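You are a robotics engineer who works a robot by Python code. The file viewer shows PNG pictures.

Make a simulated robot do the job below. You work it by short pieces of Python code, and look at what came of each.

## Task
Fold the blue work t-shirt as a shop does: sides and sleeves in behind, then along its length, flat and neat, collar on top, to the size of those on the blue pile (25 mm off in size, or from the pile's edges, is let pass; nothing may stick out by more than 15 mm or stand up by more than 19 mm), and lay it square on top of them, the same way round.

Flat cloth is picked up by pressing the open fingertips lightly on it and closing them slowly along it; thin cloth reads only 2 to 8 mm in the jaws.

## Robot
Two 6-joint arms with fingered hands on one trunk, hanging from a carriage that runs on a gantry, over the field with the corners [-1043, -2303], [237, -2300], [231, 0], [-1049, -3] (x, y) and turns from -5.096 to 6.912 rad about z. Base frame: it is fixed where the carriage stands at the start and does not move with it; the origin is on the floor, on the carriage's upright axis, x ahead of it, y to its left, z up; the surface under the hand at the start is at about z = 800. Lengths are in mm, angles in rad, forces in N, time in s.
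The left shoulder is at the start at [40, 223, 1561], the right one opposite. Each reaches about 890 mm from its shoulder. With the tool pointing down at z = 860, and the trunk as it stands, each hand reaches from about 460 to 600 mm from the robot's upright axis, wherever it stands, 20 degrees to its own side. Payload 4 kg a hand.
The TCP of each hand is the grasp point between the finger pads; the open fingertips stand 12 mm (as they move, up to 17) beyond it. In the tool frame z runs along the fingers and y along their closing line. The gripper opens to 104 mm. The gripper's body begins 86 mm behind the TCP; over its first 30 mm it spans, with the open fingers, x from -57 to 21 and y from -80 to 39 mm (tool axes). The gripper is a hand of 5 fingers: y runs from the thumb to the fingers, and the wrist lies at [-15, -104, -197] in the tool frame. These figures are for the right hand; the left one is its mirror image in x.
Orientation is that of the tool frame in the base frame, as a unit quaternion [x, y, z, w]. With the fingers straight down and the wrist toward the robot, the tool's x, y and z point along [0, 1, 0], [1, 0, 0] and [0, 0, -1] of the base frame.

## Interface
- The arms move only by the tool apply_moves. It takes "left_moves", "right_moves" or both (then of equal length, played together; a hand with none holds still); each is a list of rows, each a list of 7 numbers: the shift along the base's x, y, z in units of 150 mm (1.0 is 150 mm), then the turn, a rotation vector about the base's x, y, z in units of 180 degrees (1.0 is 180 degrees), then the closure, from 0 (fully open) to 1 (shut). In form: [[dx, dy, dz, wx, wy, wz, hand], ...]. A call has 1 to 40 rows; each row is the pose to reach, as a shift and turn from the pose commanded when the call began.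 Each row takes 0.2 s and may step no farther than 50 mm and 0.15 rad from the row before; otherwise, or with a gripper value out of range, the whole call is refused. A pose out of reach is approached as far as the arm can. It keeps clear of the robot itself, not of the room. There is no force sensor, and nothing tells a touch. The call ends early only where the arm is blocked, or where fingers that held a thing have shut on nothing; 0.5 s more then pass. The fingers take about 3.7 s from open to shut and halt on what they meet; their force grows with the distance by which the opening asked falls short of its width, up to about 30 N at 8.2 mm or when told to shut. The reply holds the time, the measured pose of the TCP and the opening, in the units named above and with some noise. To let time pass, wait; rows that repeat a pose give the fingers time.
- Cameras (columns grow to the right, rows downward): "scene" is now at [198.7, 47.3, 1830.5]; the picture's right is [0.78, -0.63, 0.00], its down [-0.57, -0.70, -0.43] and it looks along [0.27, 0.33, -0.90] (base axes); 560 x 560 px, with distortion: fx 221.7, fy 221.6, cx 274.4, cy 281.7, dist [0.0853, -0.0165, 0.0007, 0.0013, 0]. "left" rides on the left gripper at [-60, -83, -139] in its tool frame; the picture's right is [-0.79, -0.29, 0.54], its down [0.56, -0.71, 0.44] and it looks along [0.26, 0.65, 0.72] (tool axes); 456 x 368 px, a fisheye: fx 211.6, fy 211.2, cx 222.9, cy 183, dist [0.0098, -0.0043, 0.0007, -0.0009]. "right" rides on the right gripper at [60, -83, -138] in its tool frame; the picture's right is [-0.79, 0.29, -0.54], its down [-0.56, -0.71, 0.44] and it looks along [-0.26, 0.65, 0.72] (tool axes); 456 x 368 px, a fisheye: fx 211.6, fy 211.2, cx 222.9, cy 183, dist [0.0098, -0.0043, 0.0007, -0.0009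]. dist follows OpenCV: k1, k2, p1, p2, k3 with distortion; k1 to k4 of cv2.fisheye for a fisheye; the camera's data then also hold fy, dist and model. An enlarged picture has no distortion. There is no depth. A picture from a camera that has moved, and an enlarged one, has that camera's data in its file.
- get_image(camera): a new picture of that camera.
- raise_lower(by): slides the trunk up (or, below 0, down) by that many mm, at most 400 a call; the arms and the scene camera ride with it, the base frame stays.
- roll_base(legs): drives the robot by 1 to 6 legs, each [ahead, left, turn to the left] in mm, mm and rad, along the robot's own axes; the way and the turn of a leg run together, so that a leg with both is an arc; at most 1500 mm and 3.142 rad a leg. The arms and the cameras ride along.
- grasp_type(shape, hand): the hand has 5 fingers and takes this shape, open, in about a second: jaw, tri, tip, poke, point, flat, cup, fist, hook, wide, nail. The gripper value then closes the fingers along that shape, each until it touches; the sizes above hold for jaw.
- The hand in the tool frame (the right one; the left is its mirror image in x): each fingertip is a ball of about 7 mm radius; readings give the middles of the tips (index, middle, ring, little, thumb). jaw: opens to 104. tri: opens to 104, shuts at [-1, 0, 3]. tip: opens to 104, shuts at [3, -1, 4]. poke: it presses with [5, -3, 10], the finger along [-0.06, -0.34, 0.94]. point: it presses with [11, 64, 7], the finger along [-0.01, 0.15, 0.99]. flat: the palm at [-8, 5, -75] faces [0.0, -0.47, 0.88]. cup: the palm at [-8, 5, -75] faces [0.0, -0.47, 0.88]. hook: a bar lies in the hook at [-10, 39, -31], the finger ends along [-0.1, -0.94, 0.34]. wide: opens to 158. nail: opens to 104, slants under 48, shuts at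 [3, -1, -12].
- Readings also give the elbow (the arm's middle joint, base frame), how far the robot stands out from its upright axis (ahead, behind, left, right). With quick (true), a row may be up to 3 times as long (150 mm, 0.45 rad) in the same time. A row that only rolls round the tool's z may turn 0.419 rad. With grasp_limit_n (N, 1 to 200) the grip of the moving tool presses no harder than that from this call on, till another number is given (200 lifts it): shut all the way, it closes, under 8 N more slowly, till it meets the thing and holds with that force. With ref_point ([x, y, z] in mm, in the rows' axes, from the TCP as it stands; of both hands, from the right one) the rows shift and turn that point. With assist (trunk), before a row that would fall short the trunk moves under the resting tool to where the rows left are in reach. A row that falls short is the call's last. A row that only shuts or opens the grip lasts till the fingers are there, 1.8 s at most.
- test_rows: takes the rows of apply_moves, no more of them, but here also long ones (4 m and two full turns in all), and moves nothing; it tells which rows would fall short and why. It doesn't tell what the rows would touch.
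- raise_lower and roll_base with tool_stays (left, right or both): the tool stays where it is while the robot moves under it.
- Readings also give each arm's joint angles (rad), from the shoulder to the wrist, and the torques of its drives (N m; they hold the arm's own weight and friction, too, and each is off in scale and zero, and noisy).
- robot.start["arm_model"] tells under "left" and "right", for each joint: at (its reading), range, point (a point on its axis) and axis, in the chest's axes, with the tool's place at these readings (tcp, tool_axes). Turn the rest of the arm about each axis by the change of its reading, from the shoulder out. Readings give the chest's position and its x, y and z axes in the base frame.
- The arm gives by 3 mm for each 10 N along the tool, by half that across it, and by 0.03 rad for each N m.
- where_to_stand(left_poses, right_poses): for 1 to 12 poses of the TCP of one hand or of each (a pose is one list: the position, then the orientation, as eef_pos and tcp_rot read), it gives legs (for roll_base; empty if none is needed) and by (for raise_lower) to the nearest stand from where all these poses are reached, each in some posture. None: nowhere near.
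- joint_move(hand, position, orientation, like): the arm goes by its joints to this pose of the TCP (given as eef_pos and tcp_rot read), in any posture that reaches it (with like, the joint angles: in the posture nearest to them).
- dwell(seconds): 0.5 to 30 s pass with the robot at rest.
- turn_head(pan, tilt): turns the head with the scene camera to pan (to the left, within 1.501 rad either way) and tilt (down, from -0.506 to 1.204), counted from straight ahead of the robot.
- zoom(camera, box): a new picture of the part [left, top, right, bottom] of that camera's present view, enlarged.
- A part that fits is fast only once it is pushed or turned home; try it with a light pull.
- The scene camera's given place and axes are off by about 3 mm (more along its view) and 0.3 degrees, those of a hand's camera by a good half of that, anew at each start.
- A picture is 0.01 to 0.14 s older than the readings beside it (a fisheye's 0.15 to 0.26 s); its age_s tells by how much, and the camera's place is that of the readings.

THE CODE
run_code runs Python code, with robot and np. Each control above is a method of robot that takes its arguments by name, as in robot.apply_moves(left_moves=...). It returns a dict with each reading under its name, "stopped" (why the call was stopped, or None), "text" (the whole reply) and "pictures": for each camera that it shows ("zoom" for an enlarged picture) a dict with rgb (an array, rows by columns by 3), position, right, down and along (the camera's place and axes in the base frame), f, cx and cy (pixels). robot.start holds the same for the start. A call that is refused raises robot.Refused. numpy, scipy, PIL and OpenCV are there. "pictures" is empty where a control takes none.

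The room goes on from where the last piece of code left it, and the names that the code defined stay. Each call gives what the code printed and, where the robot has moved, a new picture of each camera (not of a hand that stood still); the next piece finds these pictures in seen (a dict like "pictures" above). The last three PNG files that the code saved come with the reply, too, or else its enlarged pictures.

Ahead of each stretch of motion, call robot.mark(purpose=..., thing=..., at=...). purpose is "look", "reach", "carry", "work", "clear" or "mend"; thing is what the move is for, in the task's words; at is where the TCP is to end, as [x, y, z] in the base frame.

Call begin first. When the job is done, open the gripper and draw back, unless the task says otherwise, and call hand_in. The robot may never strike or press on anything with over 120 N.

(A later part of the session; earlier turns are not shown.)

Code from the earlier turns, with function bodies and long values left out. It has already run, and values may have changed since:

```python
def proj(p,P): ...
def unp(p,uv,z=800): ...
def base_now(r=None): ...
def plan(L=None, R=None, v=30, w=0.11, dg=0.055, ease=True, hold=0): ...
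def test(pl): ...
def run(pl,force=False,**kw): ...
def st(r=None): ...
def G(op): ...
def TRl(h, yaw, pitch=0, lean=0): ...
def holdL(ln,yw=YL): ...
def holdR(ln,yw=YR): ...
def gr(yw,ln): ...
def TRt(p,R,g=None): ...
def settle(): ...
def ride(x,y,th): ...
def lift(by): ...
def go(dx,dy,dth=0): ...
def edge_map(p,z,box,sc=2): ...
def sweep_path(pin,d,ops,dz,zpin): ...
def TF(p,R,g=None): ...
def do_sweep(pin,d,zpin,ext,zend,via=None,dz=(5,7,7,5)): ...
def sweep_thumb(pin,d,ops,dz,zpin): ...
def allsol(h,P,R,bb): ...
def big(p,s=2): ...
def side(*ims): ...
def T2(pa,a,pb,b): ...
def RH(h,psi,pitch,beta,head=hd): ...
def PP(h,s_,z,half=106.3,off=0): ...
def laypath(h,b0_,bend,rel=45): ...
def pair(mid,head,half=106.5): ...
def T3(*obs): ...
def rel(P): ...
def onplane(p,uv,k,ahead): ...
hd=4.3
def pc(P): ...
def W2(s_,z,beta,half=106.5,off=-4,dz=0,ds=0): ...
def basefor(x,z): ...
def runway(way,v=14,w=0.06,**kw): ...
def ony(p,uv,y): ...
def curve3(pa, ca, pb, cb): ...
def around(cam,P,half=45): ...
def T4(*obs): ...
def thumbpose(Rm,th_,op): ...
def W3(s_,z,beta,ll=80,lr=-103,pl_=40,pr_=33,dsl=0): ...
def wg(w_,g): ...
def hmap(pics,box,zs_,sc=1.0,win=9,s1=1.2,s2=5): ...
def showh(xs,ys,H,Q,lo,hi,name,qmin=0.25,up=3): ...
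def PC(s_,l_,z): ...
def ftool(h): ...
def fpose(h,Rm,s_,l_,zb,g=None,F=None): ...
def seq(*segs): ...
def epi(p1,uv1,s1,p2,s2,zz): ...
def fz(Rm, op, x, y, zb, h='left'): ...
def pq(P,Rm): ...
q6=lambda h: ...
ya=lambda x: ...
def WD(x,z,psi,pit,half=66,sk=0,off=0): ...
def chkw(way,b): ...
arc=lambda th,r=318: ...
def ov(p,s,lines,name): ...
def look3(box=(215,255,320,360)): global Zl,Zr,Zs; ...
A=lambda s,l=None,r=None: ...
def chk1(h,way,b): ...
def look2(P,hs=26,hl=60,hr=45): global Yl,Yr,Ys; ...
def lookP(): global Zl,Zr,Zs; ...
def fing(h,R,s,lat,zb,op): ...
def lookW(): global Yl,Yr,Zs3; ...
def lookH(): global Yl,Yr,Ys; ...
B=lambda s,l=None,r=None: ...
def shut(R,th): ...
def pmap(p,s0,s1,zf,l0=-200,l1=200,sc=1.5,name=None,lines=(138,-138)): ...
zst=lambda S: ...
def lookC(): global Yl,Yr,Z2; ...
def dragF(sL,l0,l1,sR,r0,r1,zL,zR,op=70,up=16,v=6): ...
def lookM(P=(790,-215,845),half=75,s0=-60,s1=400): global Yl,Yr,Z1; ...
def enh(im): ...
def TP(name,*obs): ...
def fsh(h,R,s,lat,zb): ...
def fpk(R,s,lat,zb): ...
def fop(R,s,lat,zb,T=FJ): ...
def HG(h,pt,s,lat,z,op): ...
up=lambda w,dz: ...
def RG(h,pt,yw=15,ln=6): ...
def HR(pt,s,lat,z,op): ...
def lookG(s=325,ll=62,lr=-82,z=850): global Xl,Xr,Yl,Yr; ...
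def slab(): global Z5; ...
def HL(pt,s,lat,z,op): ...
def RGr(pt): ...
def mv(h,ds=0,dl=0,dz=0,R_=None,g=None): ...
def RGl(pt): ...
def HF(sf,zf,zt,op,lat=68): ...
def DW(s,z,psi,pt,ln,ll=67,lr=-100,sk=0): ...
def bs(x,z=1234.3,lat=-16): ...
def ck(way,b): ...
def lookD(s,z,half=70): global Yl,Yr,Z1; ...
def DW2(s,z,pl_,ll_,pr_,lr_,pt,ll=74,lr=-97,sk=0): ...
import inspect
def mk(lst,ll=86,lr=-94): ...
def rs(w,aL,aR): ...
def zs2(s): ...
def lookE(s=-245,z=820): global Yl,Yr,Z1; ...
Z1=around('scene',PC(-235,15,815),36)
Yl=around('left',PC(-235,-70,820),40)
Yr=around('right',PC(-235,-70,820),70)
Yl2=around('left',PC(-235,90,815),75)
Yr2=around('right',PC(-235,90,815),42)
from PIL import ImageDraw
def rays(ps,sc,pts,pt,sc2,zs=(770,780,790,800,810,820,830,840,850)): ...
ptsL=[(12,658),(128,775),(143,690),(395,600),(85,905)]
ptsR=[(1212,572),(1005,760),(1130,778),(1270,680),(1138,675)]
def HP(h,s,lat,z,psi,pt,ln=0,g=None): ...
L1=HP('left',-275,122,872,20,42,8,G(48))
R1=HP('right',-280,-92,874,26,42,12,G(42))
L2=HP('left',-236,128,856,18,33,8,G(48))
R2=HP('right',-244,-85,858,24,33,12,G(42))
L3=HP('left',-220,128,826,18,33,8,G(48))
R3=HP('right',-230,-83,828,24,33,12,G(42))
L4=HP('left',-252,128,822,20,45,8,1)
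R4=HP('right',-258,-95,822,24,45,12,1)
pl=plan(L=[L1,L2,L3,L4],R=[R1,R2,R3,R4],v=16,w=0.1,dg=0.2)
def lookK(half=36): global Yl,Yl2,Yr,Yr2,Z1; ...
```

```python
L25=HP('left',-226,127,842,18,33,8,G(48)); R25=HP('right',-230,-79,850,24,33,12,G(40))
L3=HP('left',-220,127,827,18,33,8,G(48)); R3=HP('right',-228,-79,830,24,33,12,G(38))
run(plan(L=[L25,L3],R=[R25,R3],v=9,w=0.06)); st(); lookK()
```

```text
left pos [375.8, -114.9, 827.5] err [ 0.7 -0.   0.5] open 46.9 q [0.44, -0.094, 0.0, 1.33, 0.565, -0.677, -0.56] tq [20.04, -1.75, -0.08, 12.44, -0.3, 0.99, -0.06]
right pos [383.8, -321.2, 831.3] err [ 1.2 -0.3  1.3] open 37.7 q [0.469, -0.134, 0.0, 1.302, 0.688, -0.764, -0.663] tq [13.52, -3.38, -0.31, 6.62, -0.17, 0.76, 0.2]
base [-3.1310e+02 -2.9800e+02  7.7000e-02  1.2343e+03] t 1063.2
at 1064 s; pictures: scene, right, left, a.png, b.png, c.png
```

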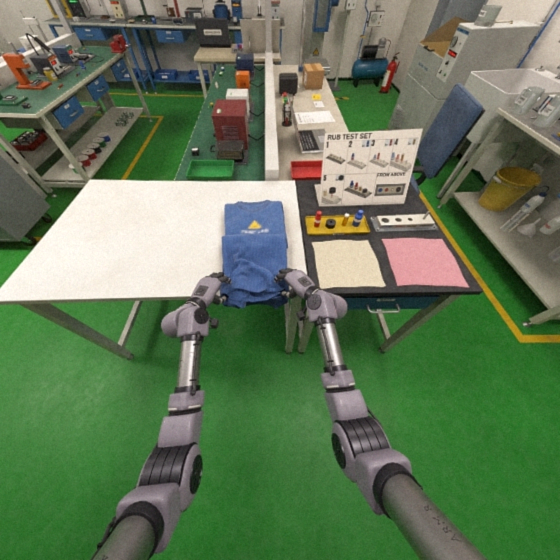

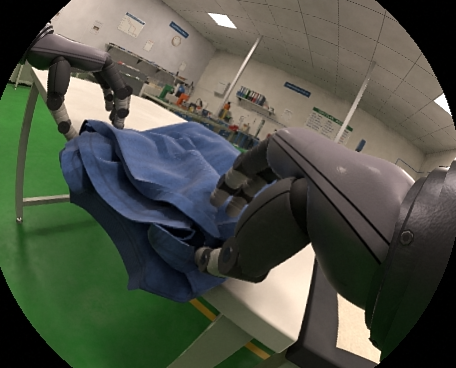

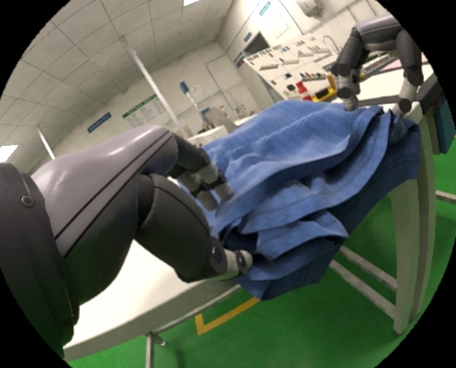

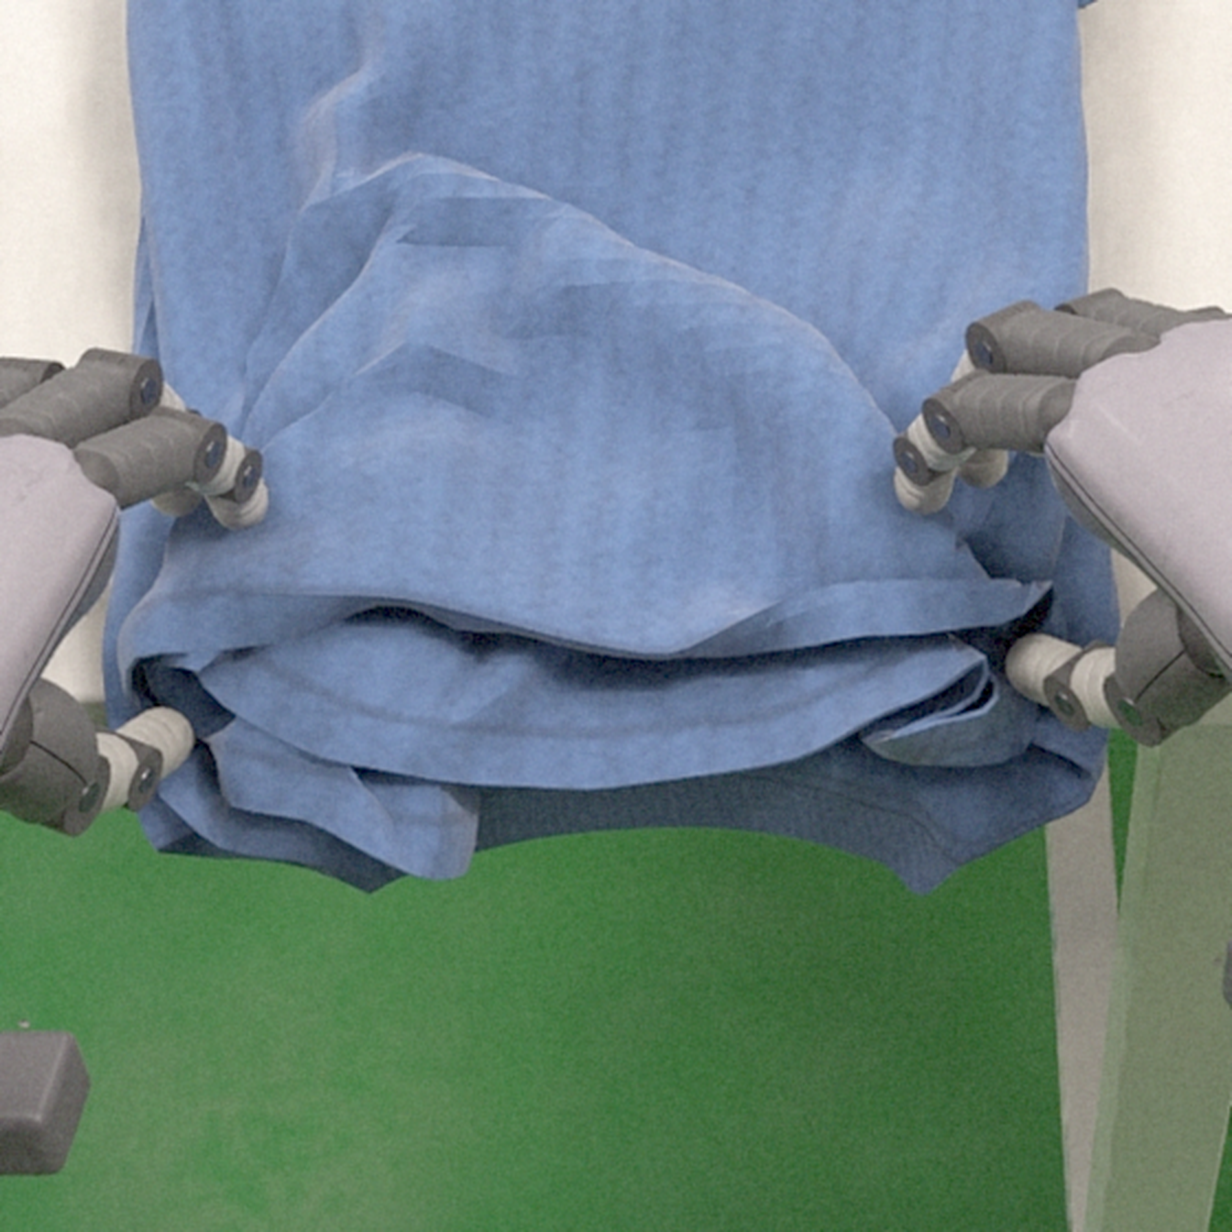

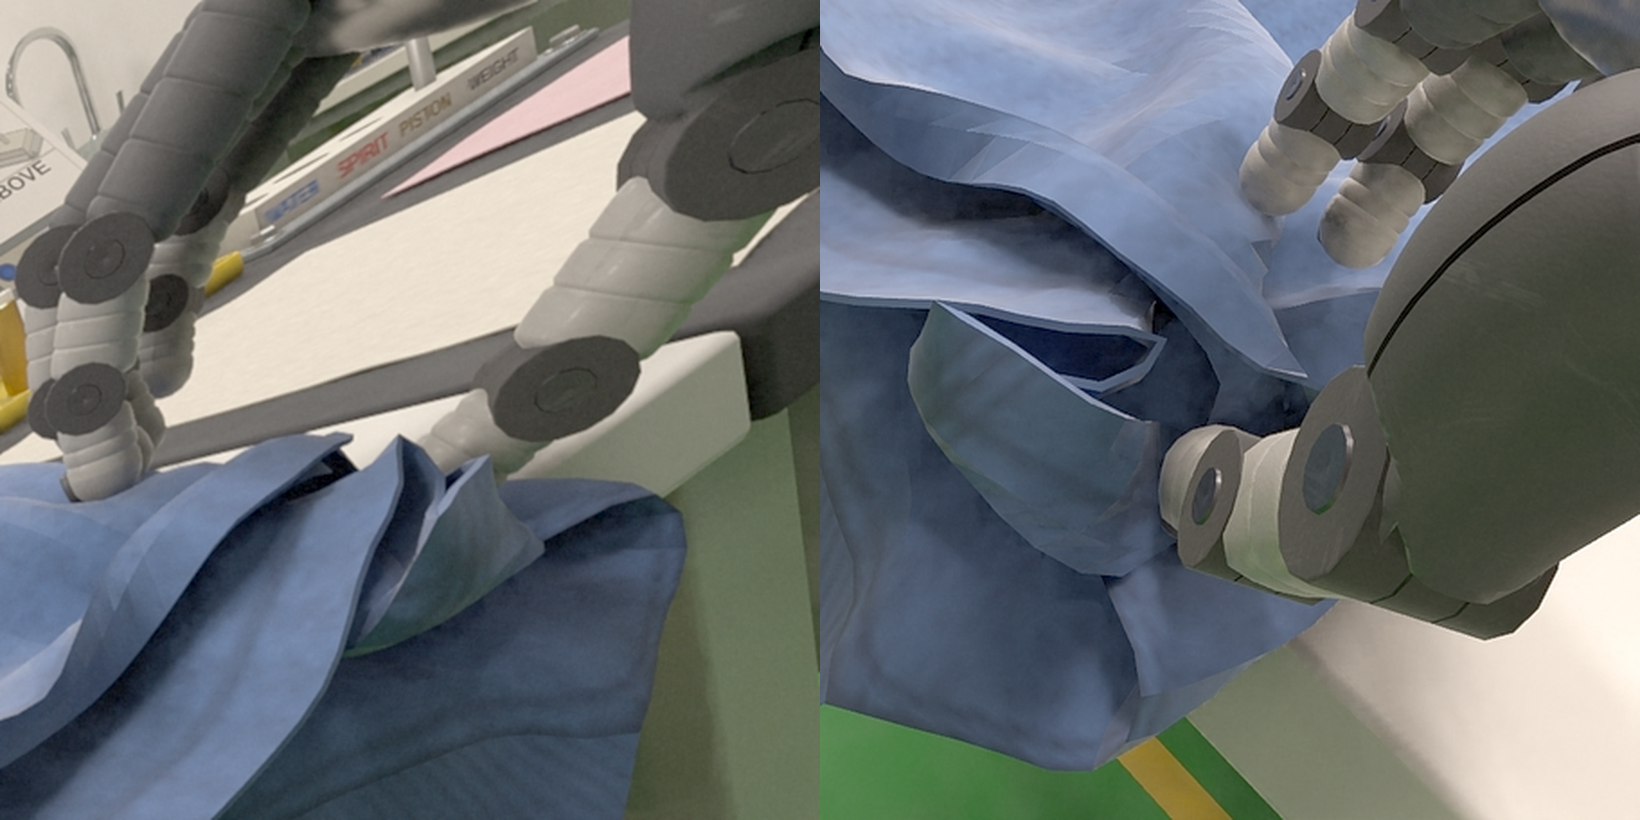

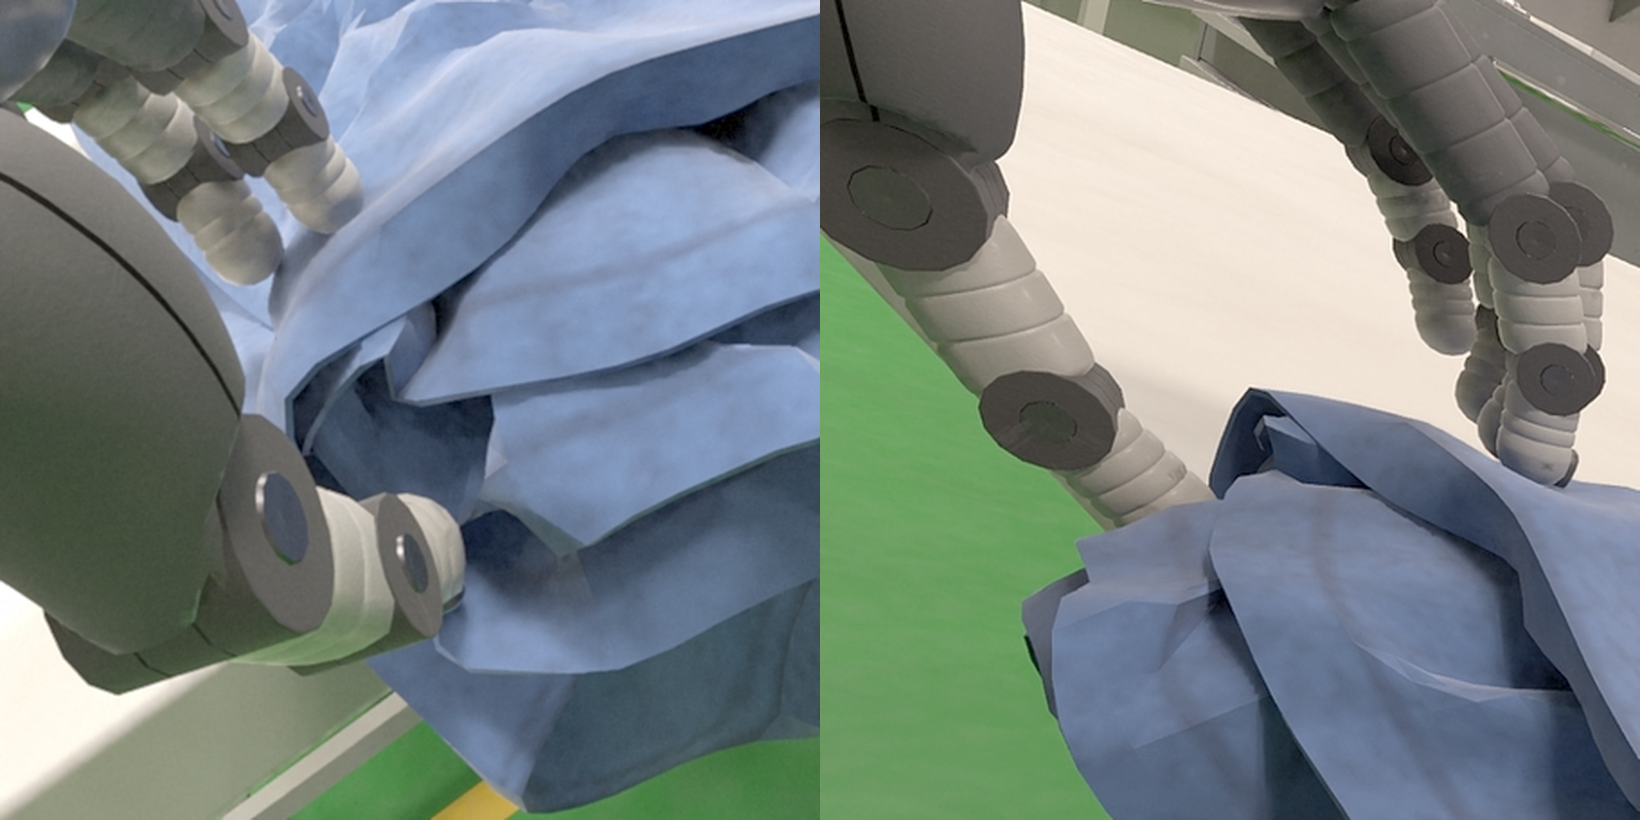

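```python
L3c=HP('left',-220,127,829,18,33,8,1.0); R3c=HP('right',-228,-79,830,24,33,12,1.0)
run(plan(L=[L3c],R=[R3c],v=9,w=0.06,dg=0.05,hold=3)); st(); lookK()
```

```text
left pos [376.0, -115.1, 829.7] err [ 0.9 -0.2  0.7] open 7.1 q [0.442, -0.096, 0.0, 1.335, 0.56, -0.681, -0.555] tq [20.02, -1.63, 0.11, 11.92, -0.43, 0.85, -0.03]
right pos [382.8, -320.9, 831.5] err [ 0.2 -0.   1.5] open 0.9 q [0.466, -0.134, 0.0, 1.307, 0.689, -0.766, -0.665] tq [13.03, -3.42, -0.02, 5.58, 0.07, 0.92, 0.23]
base [-3.1300e+02 -2.9790e+02  7.7000e-02  1.2343e+03] t 1067.4
at 1069 s; pictures: scene, right, left, a.png, b.png, c.png
```

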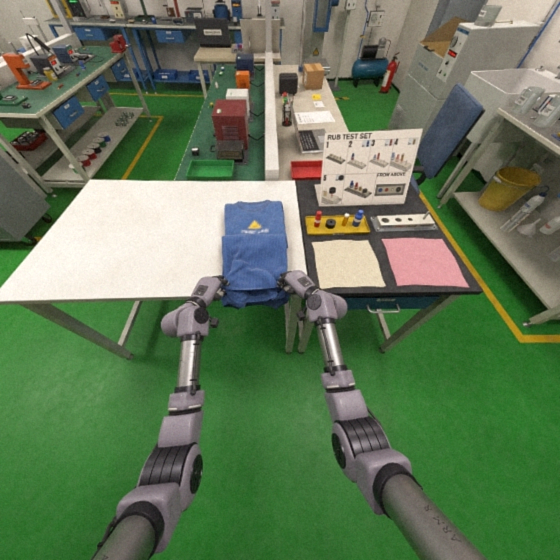

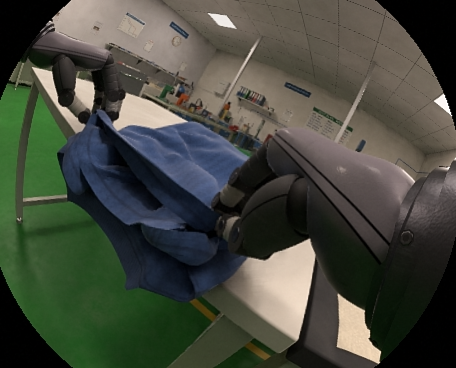

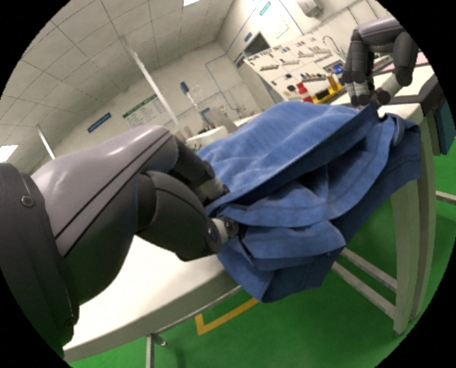

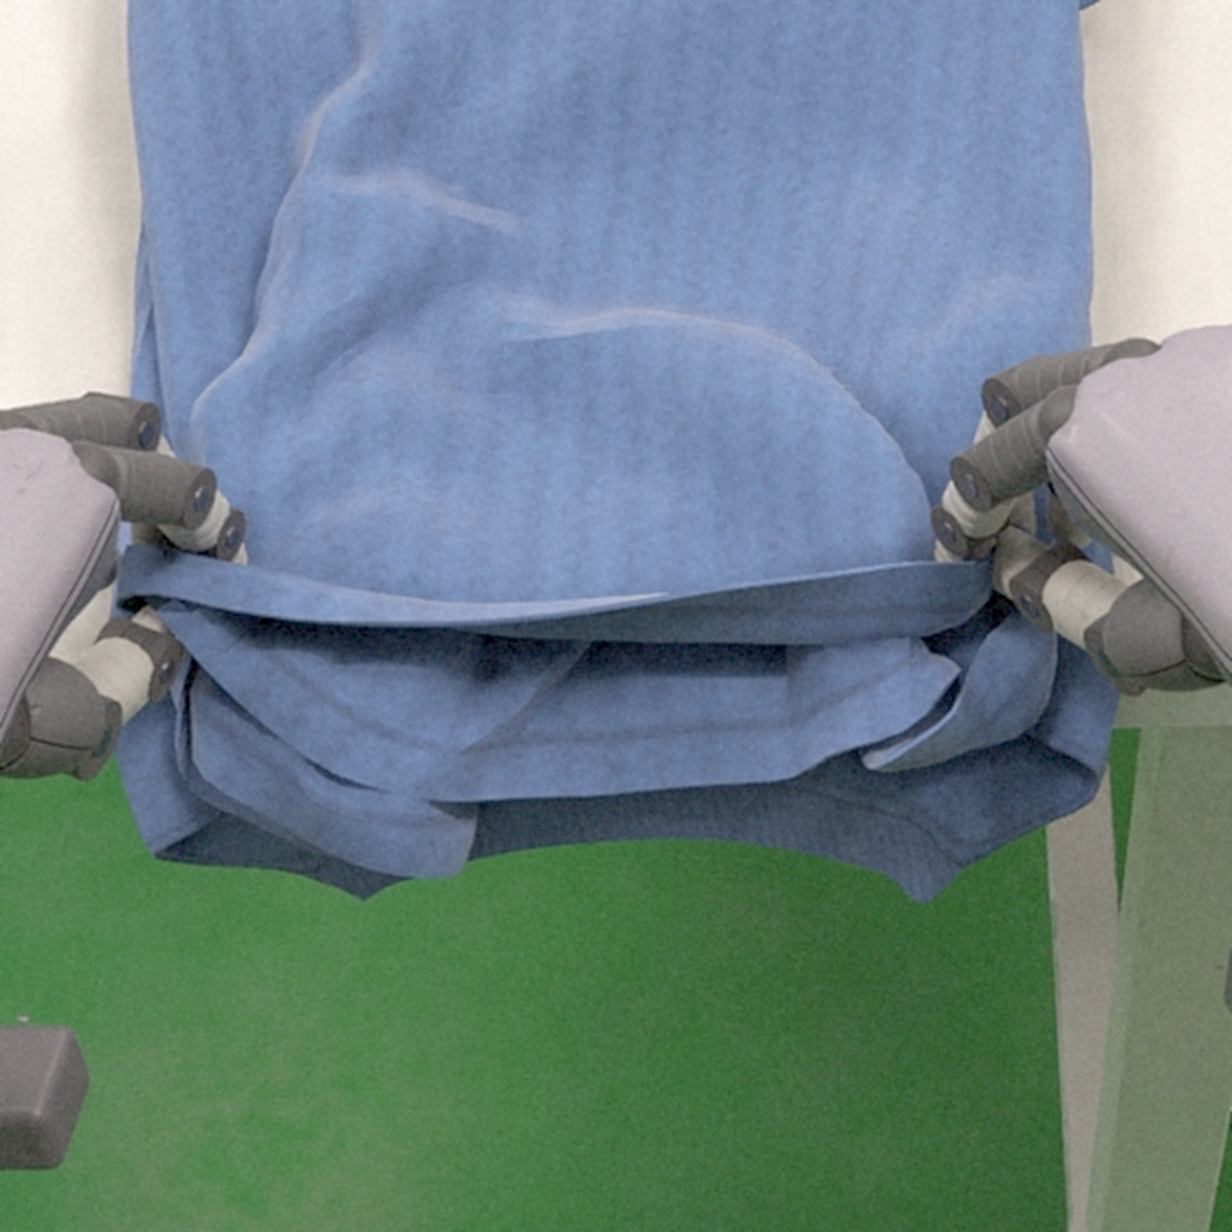

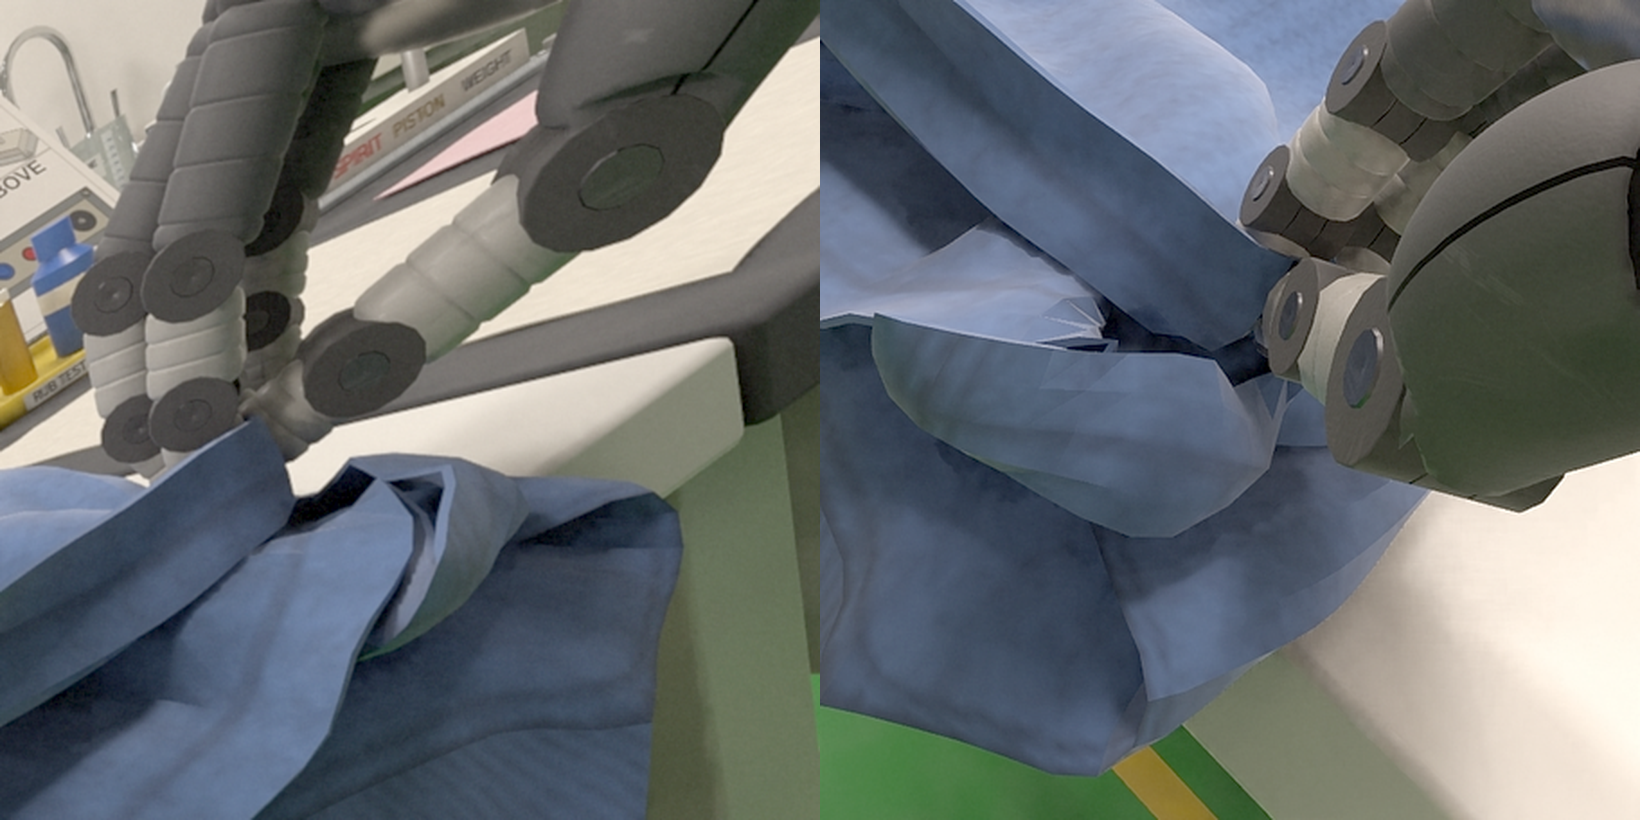

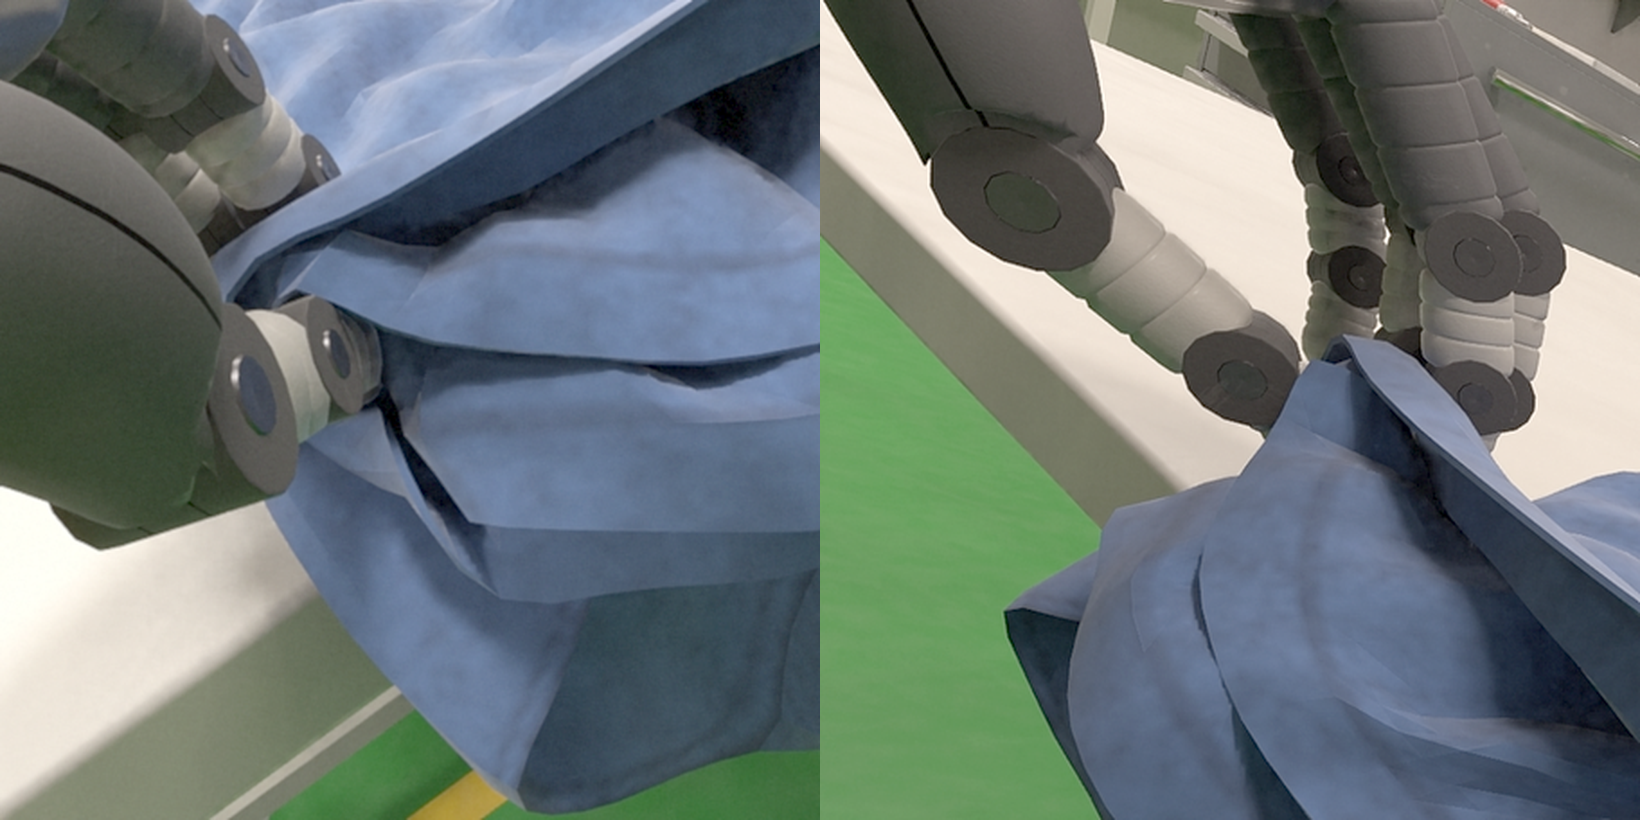

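```python
robot.mark(purpose='work',thing='blue work t-shirt',at=list(PC(-248,128,826)))
L4=HP('left',-245,128,828,19,48,8,1); R4=HP('right',-254,-88,829,24,48,12,1)
run(plan(L=[L4],R=[R4],v=6,w=0.05)); st()
lookE()
p=around('scene',PC(-120,0,830),50); pmap(p,-330,100,zs2,sc=2.2).save('/tmp/c.png')
```

```text
left pos [351.4, -115.5, 828.7] err [1.3 0.2 0.7] open 4.6 q [0.297, -0.03, 0.0, 1.438, 1.045, -0.501, -0.96] tq [18.25, -0.35, 0.18, 11.8, 0.07, 0.48, -0.01]
right pos [357.9, -332.2, 829.6] err [ 0.6 -0.4  0.6] open 0.5 q [0.318, -0.059, 0.0, 1.412, 1.141, -0.618, -1.04] tq [12.08, -1.59, -0.48, 7.16, 0.45, 0.42, 0.12]
base [-3.1300e+02 -2.9790e+02  7.7000e-02  1.2343e+03] t 1070.8
at 1072 s; pictures: scene, right, left, a.png, b.png, c.png
```

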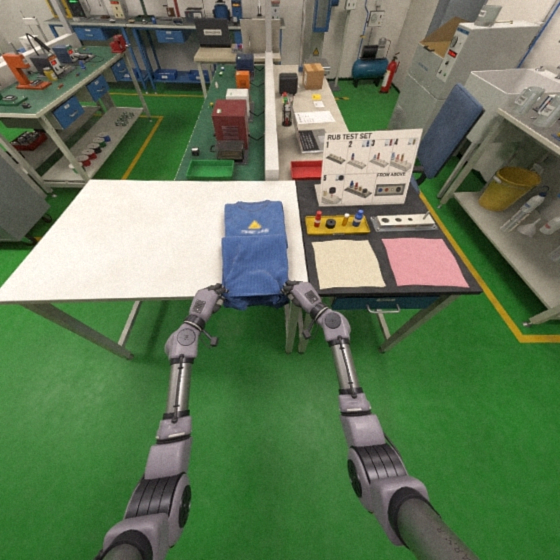

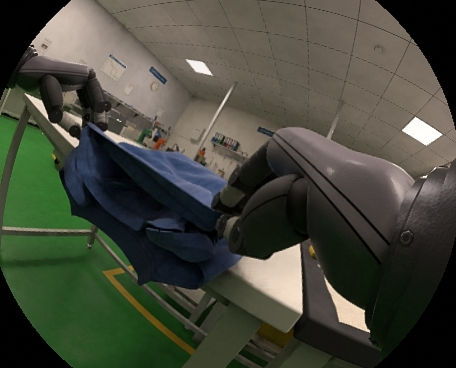

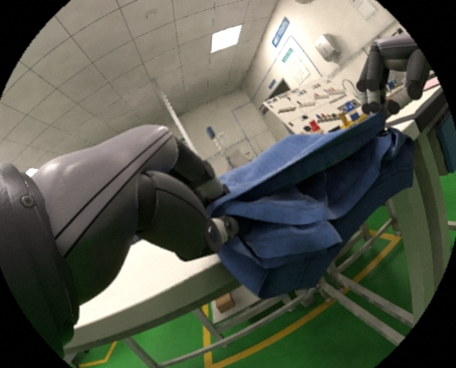

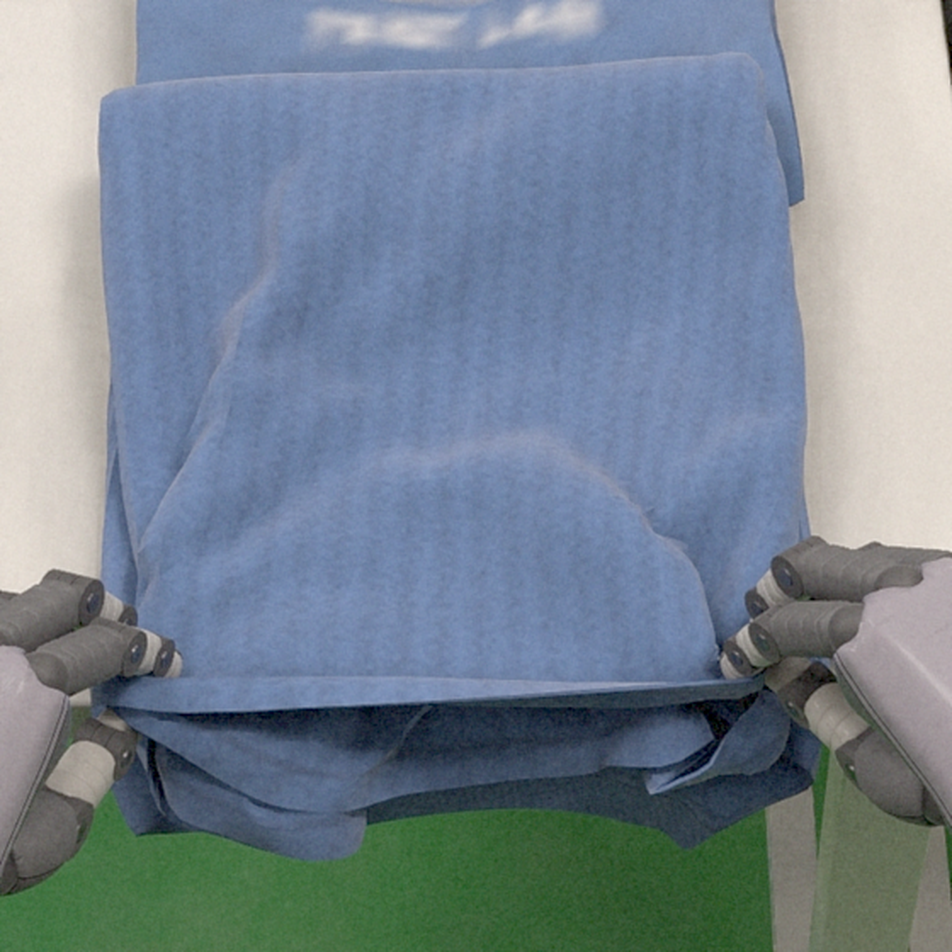

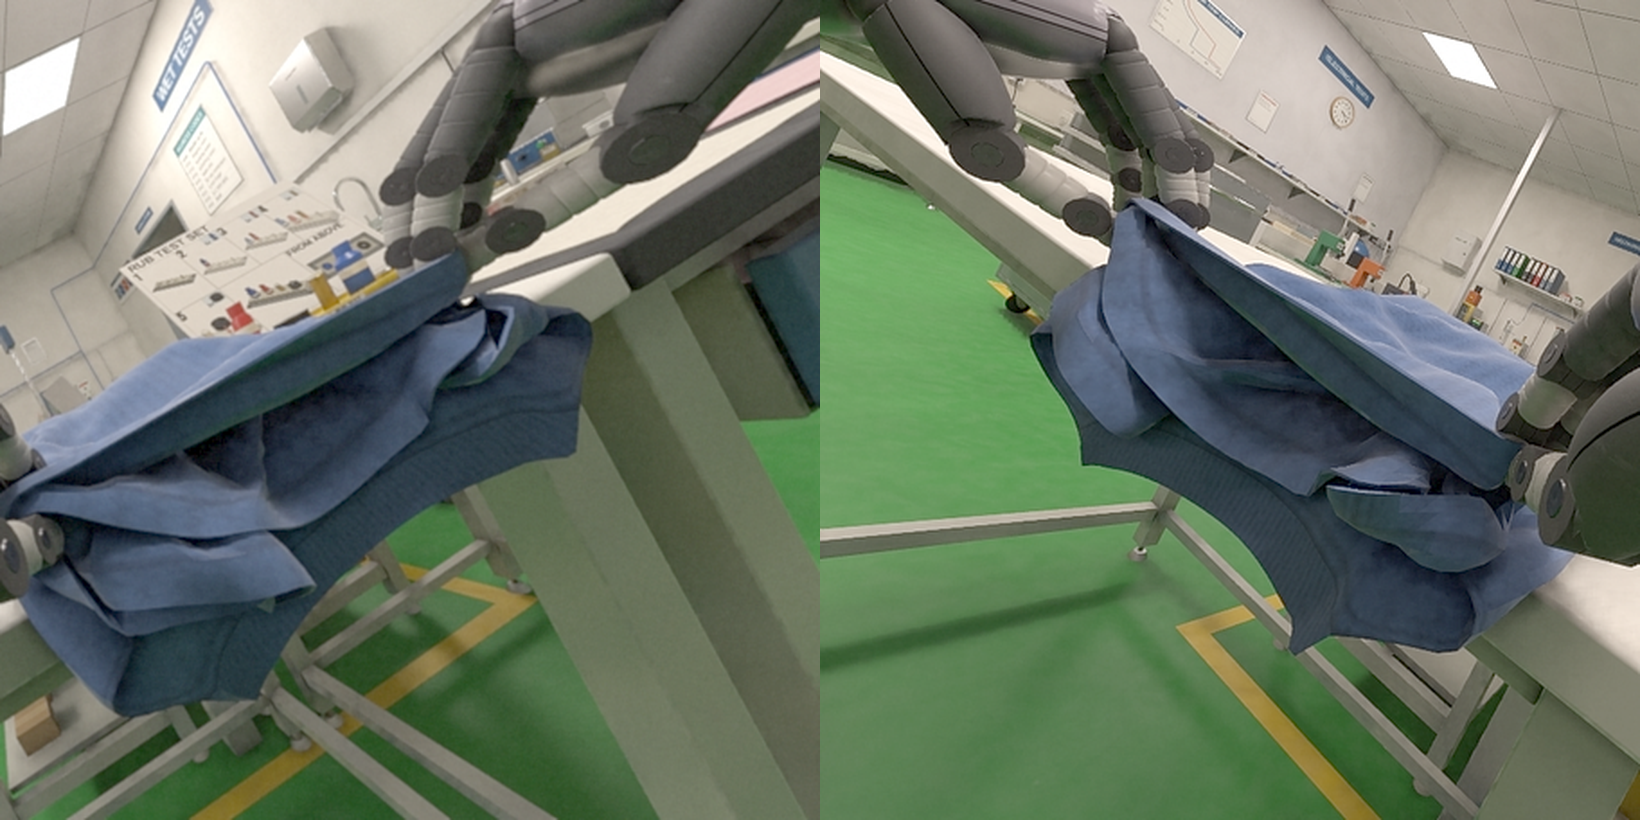

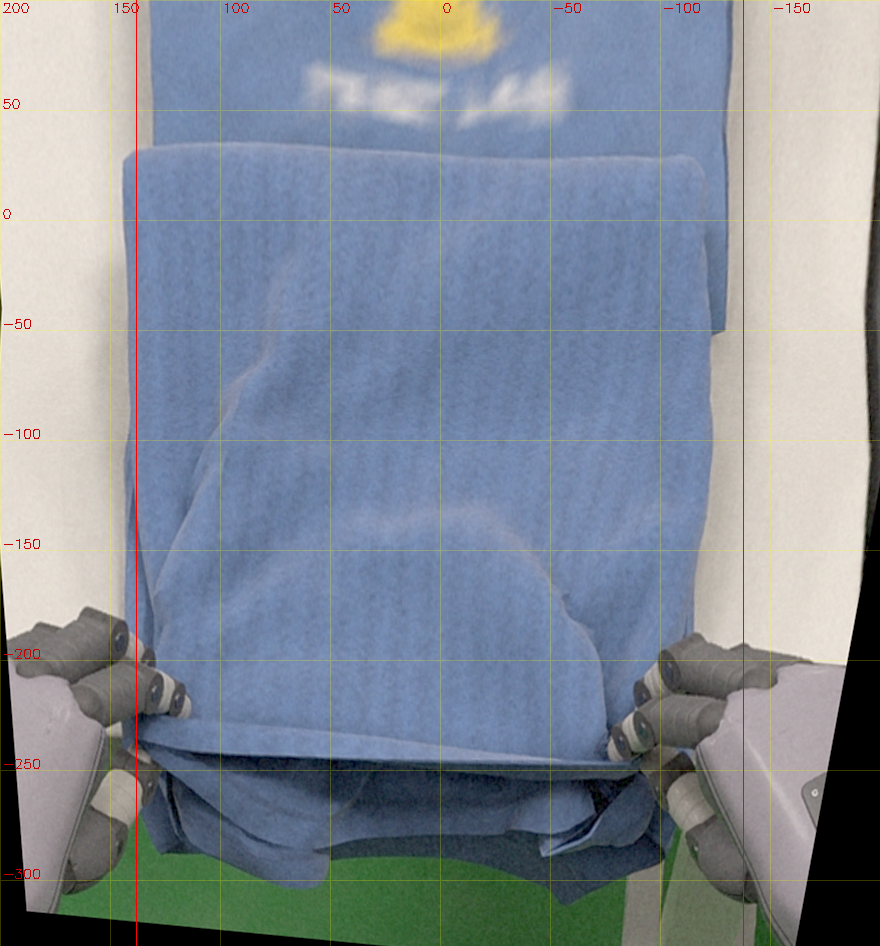

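```python
robot.mark(purpose='clear',thing='blue work t-shirt',at=list(PC(-345,100,825)))
L5=HP('left',-243,128,830,19,52,8,G(24)); R5=HP('right',-252,-88,831,24,52,12,G(22))
run(plan(L=[L5],R=[R5],v=6,w=0.06,dg=0.06))
L6=HP('left',-280,126,836,22,60,6,G(34)); R6=HP('right',-288,-90,838,26,60,8,G(34))
L7=(PC(-345,122,825),RH('left',32,82,0,hd),G(70)); R7=(PC(-350,-92,825),RH('right',32,82,0,hd),G(70))
pl=plan(L=[L6,L7],R=[R6,R7],v=14,w=0.09); print(test(pl))
run(pl); st(); lookK()
```

```text
['every row is in reach']
left pos [252.0, -129.4, 825.5] err [ 1.2 -0.2  0.5] open 67.2 q [0.175, 0.15, 0.0, 1.094, 2.642, -1.012, -2.412] tq [14.55, 1.59, 0.19, 10.56, 1.45, -0.74, 0.08]
right pos [263.0, -343.7, 825.8] err [ 1.1 -0.7  0.8] open 67.6 q [0.148, 0.082, 0.0, 1.14, 2.597, -0.972, -2.442] tq [9.12, -0.7, -0.54, 6.88, 1.49, -0.79, 0.24]
base [-3.1300e+02 -2.9790e+02  7.7000e-02  1.2343e+03] t 1076.6
at 1077 s; pictures: scene, right, left, a.png, b.png, c.png
```

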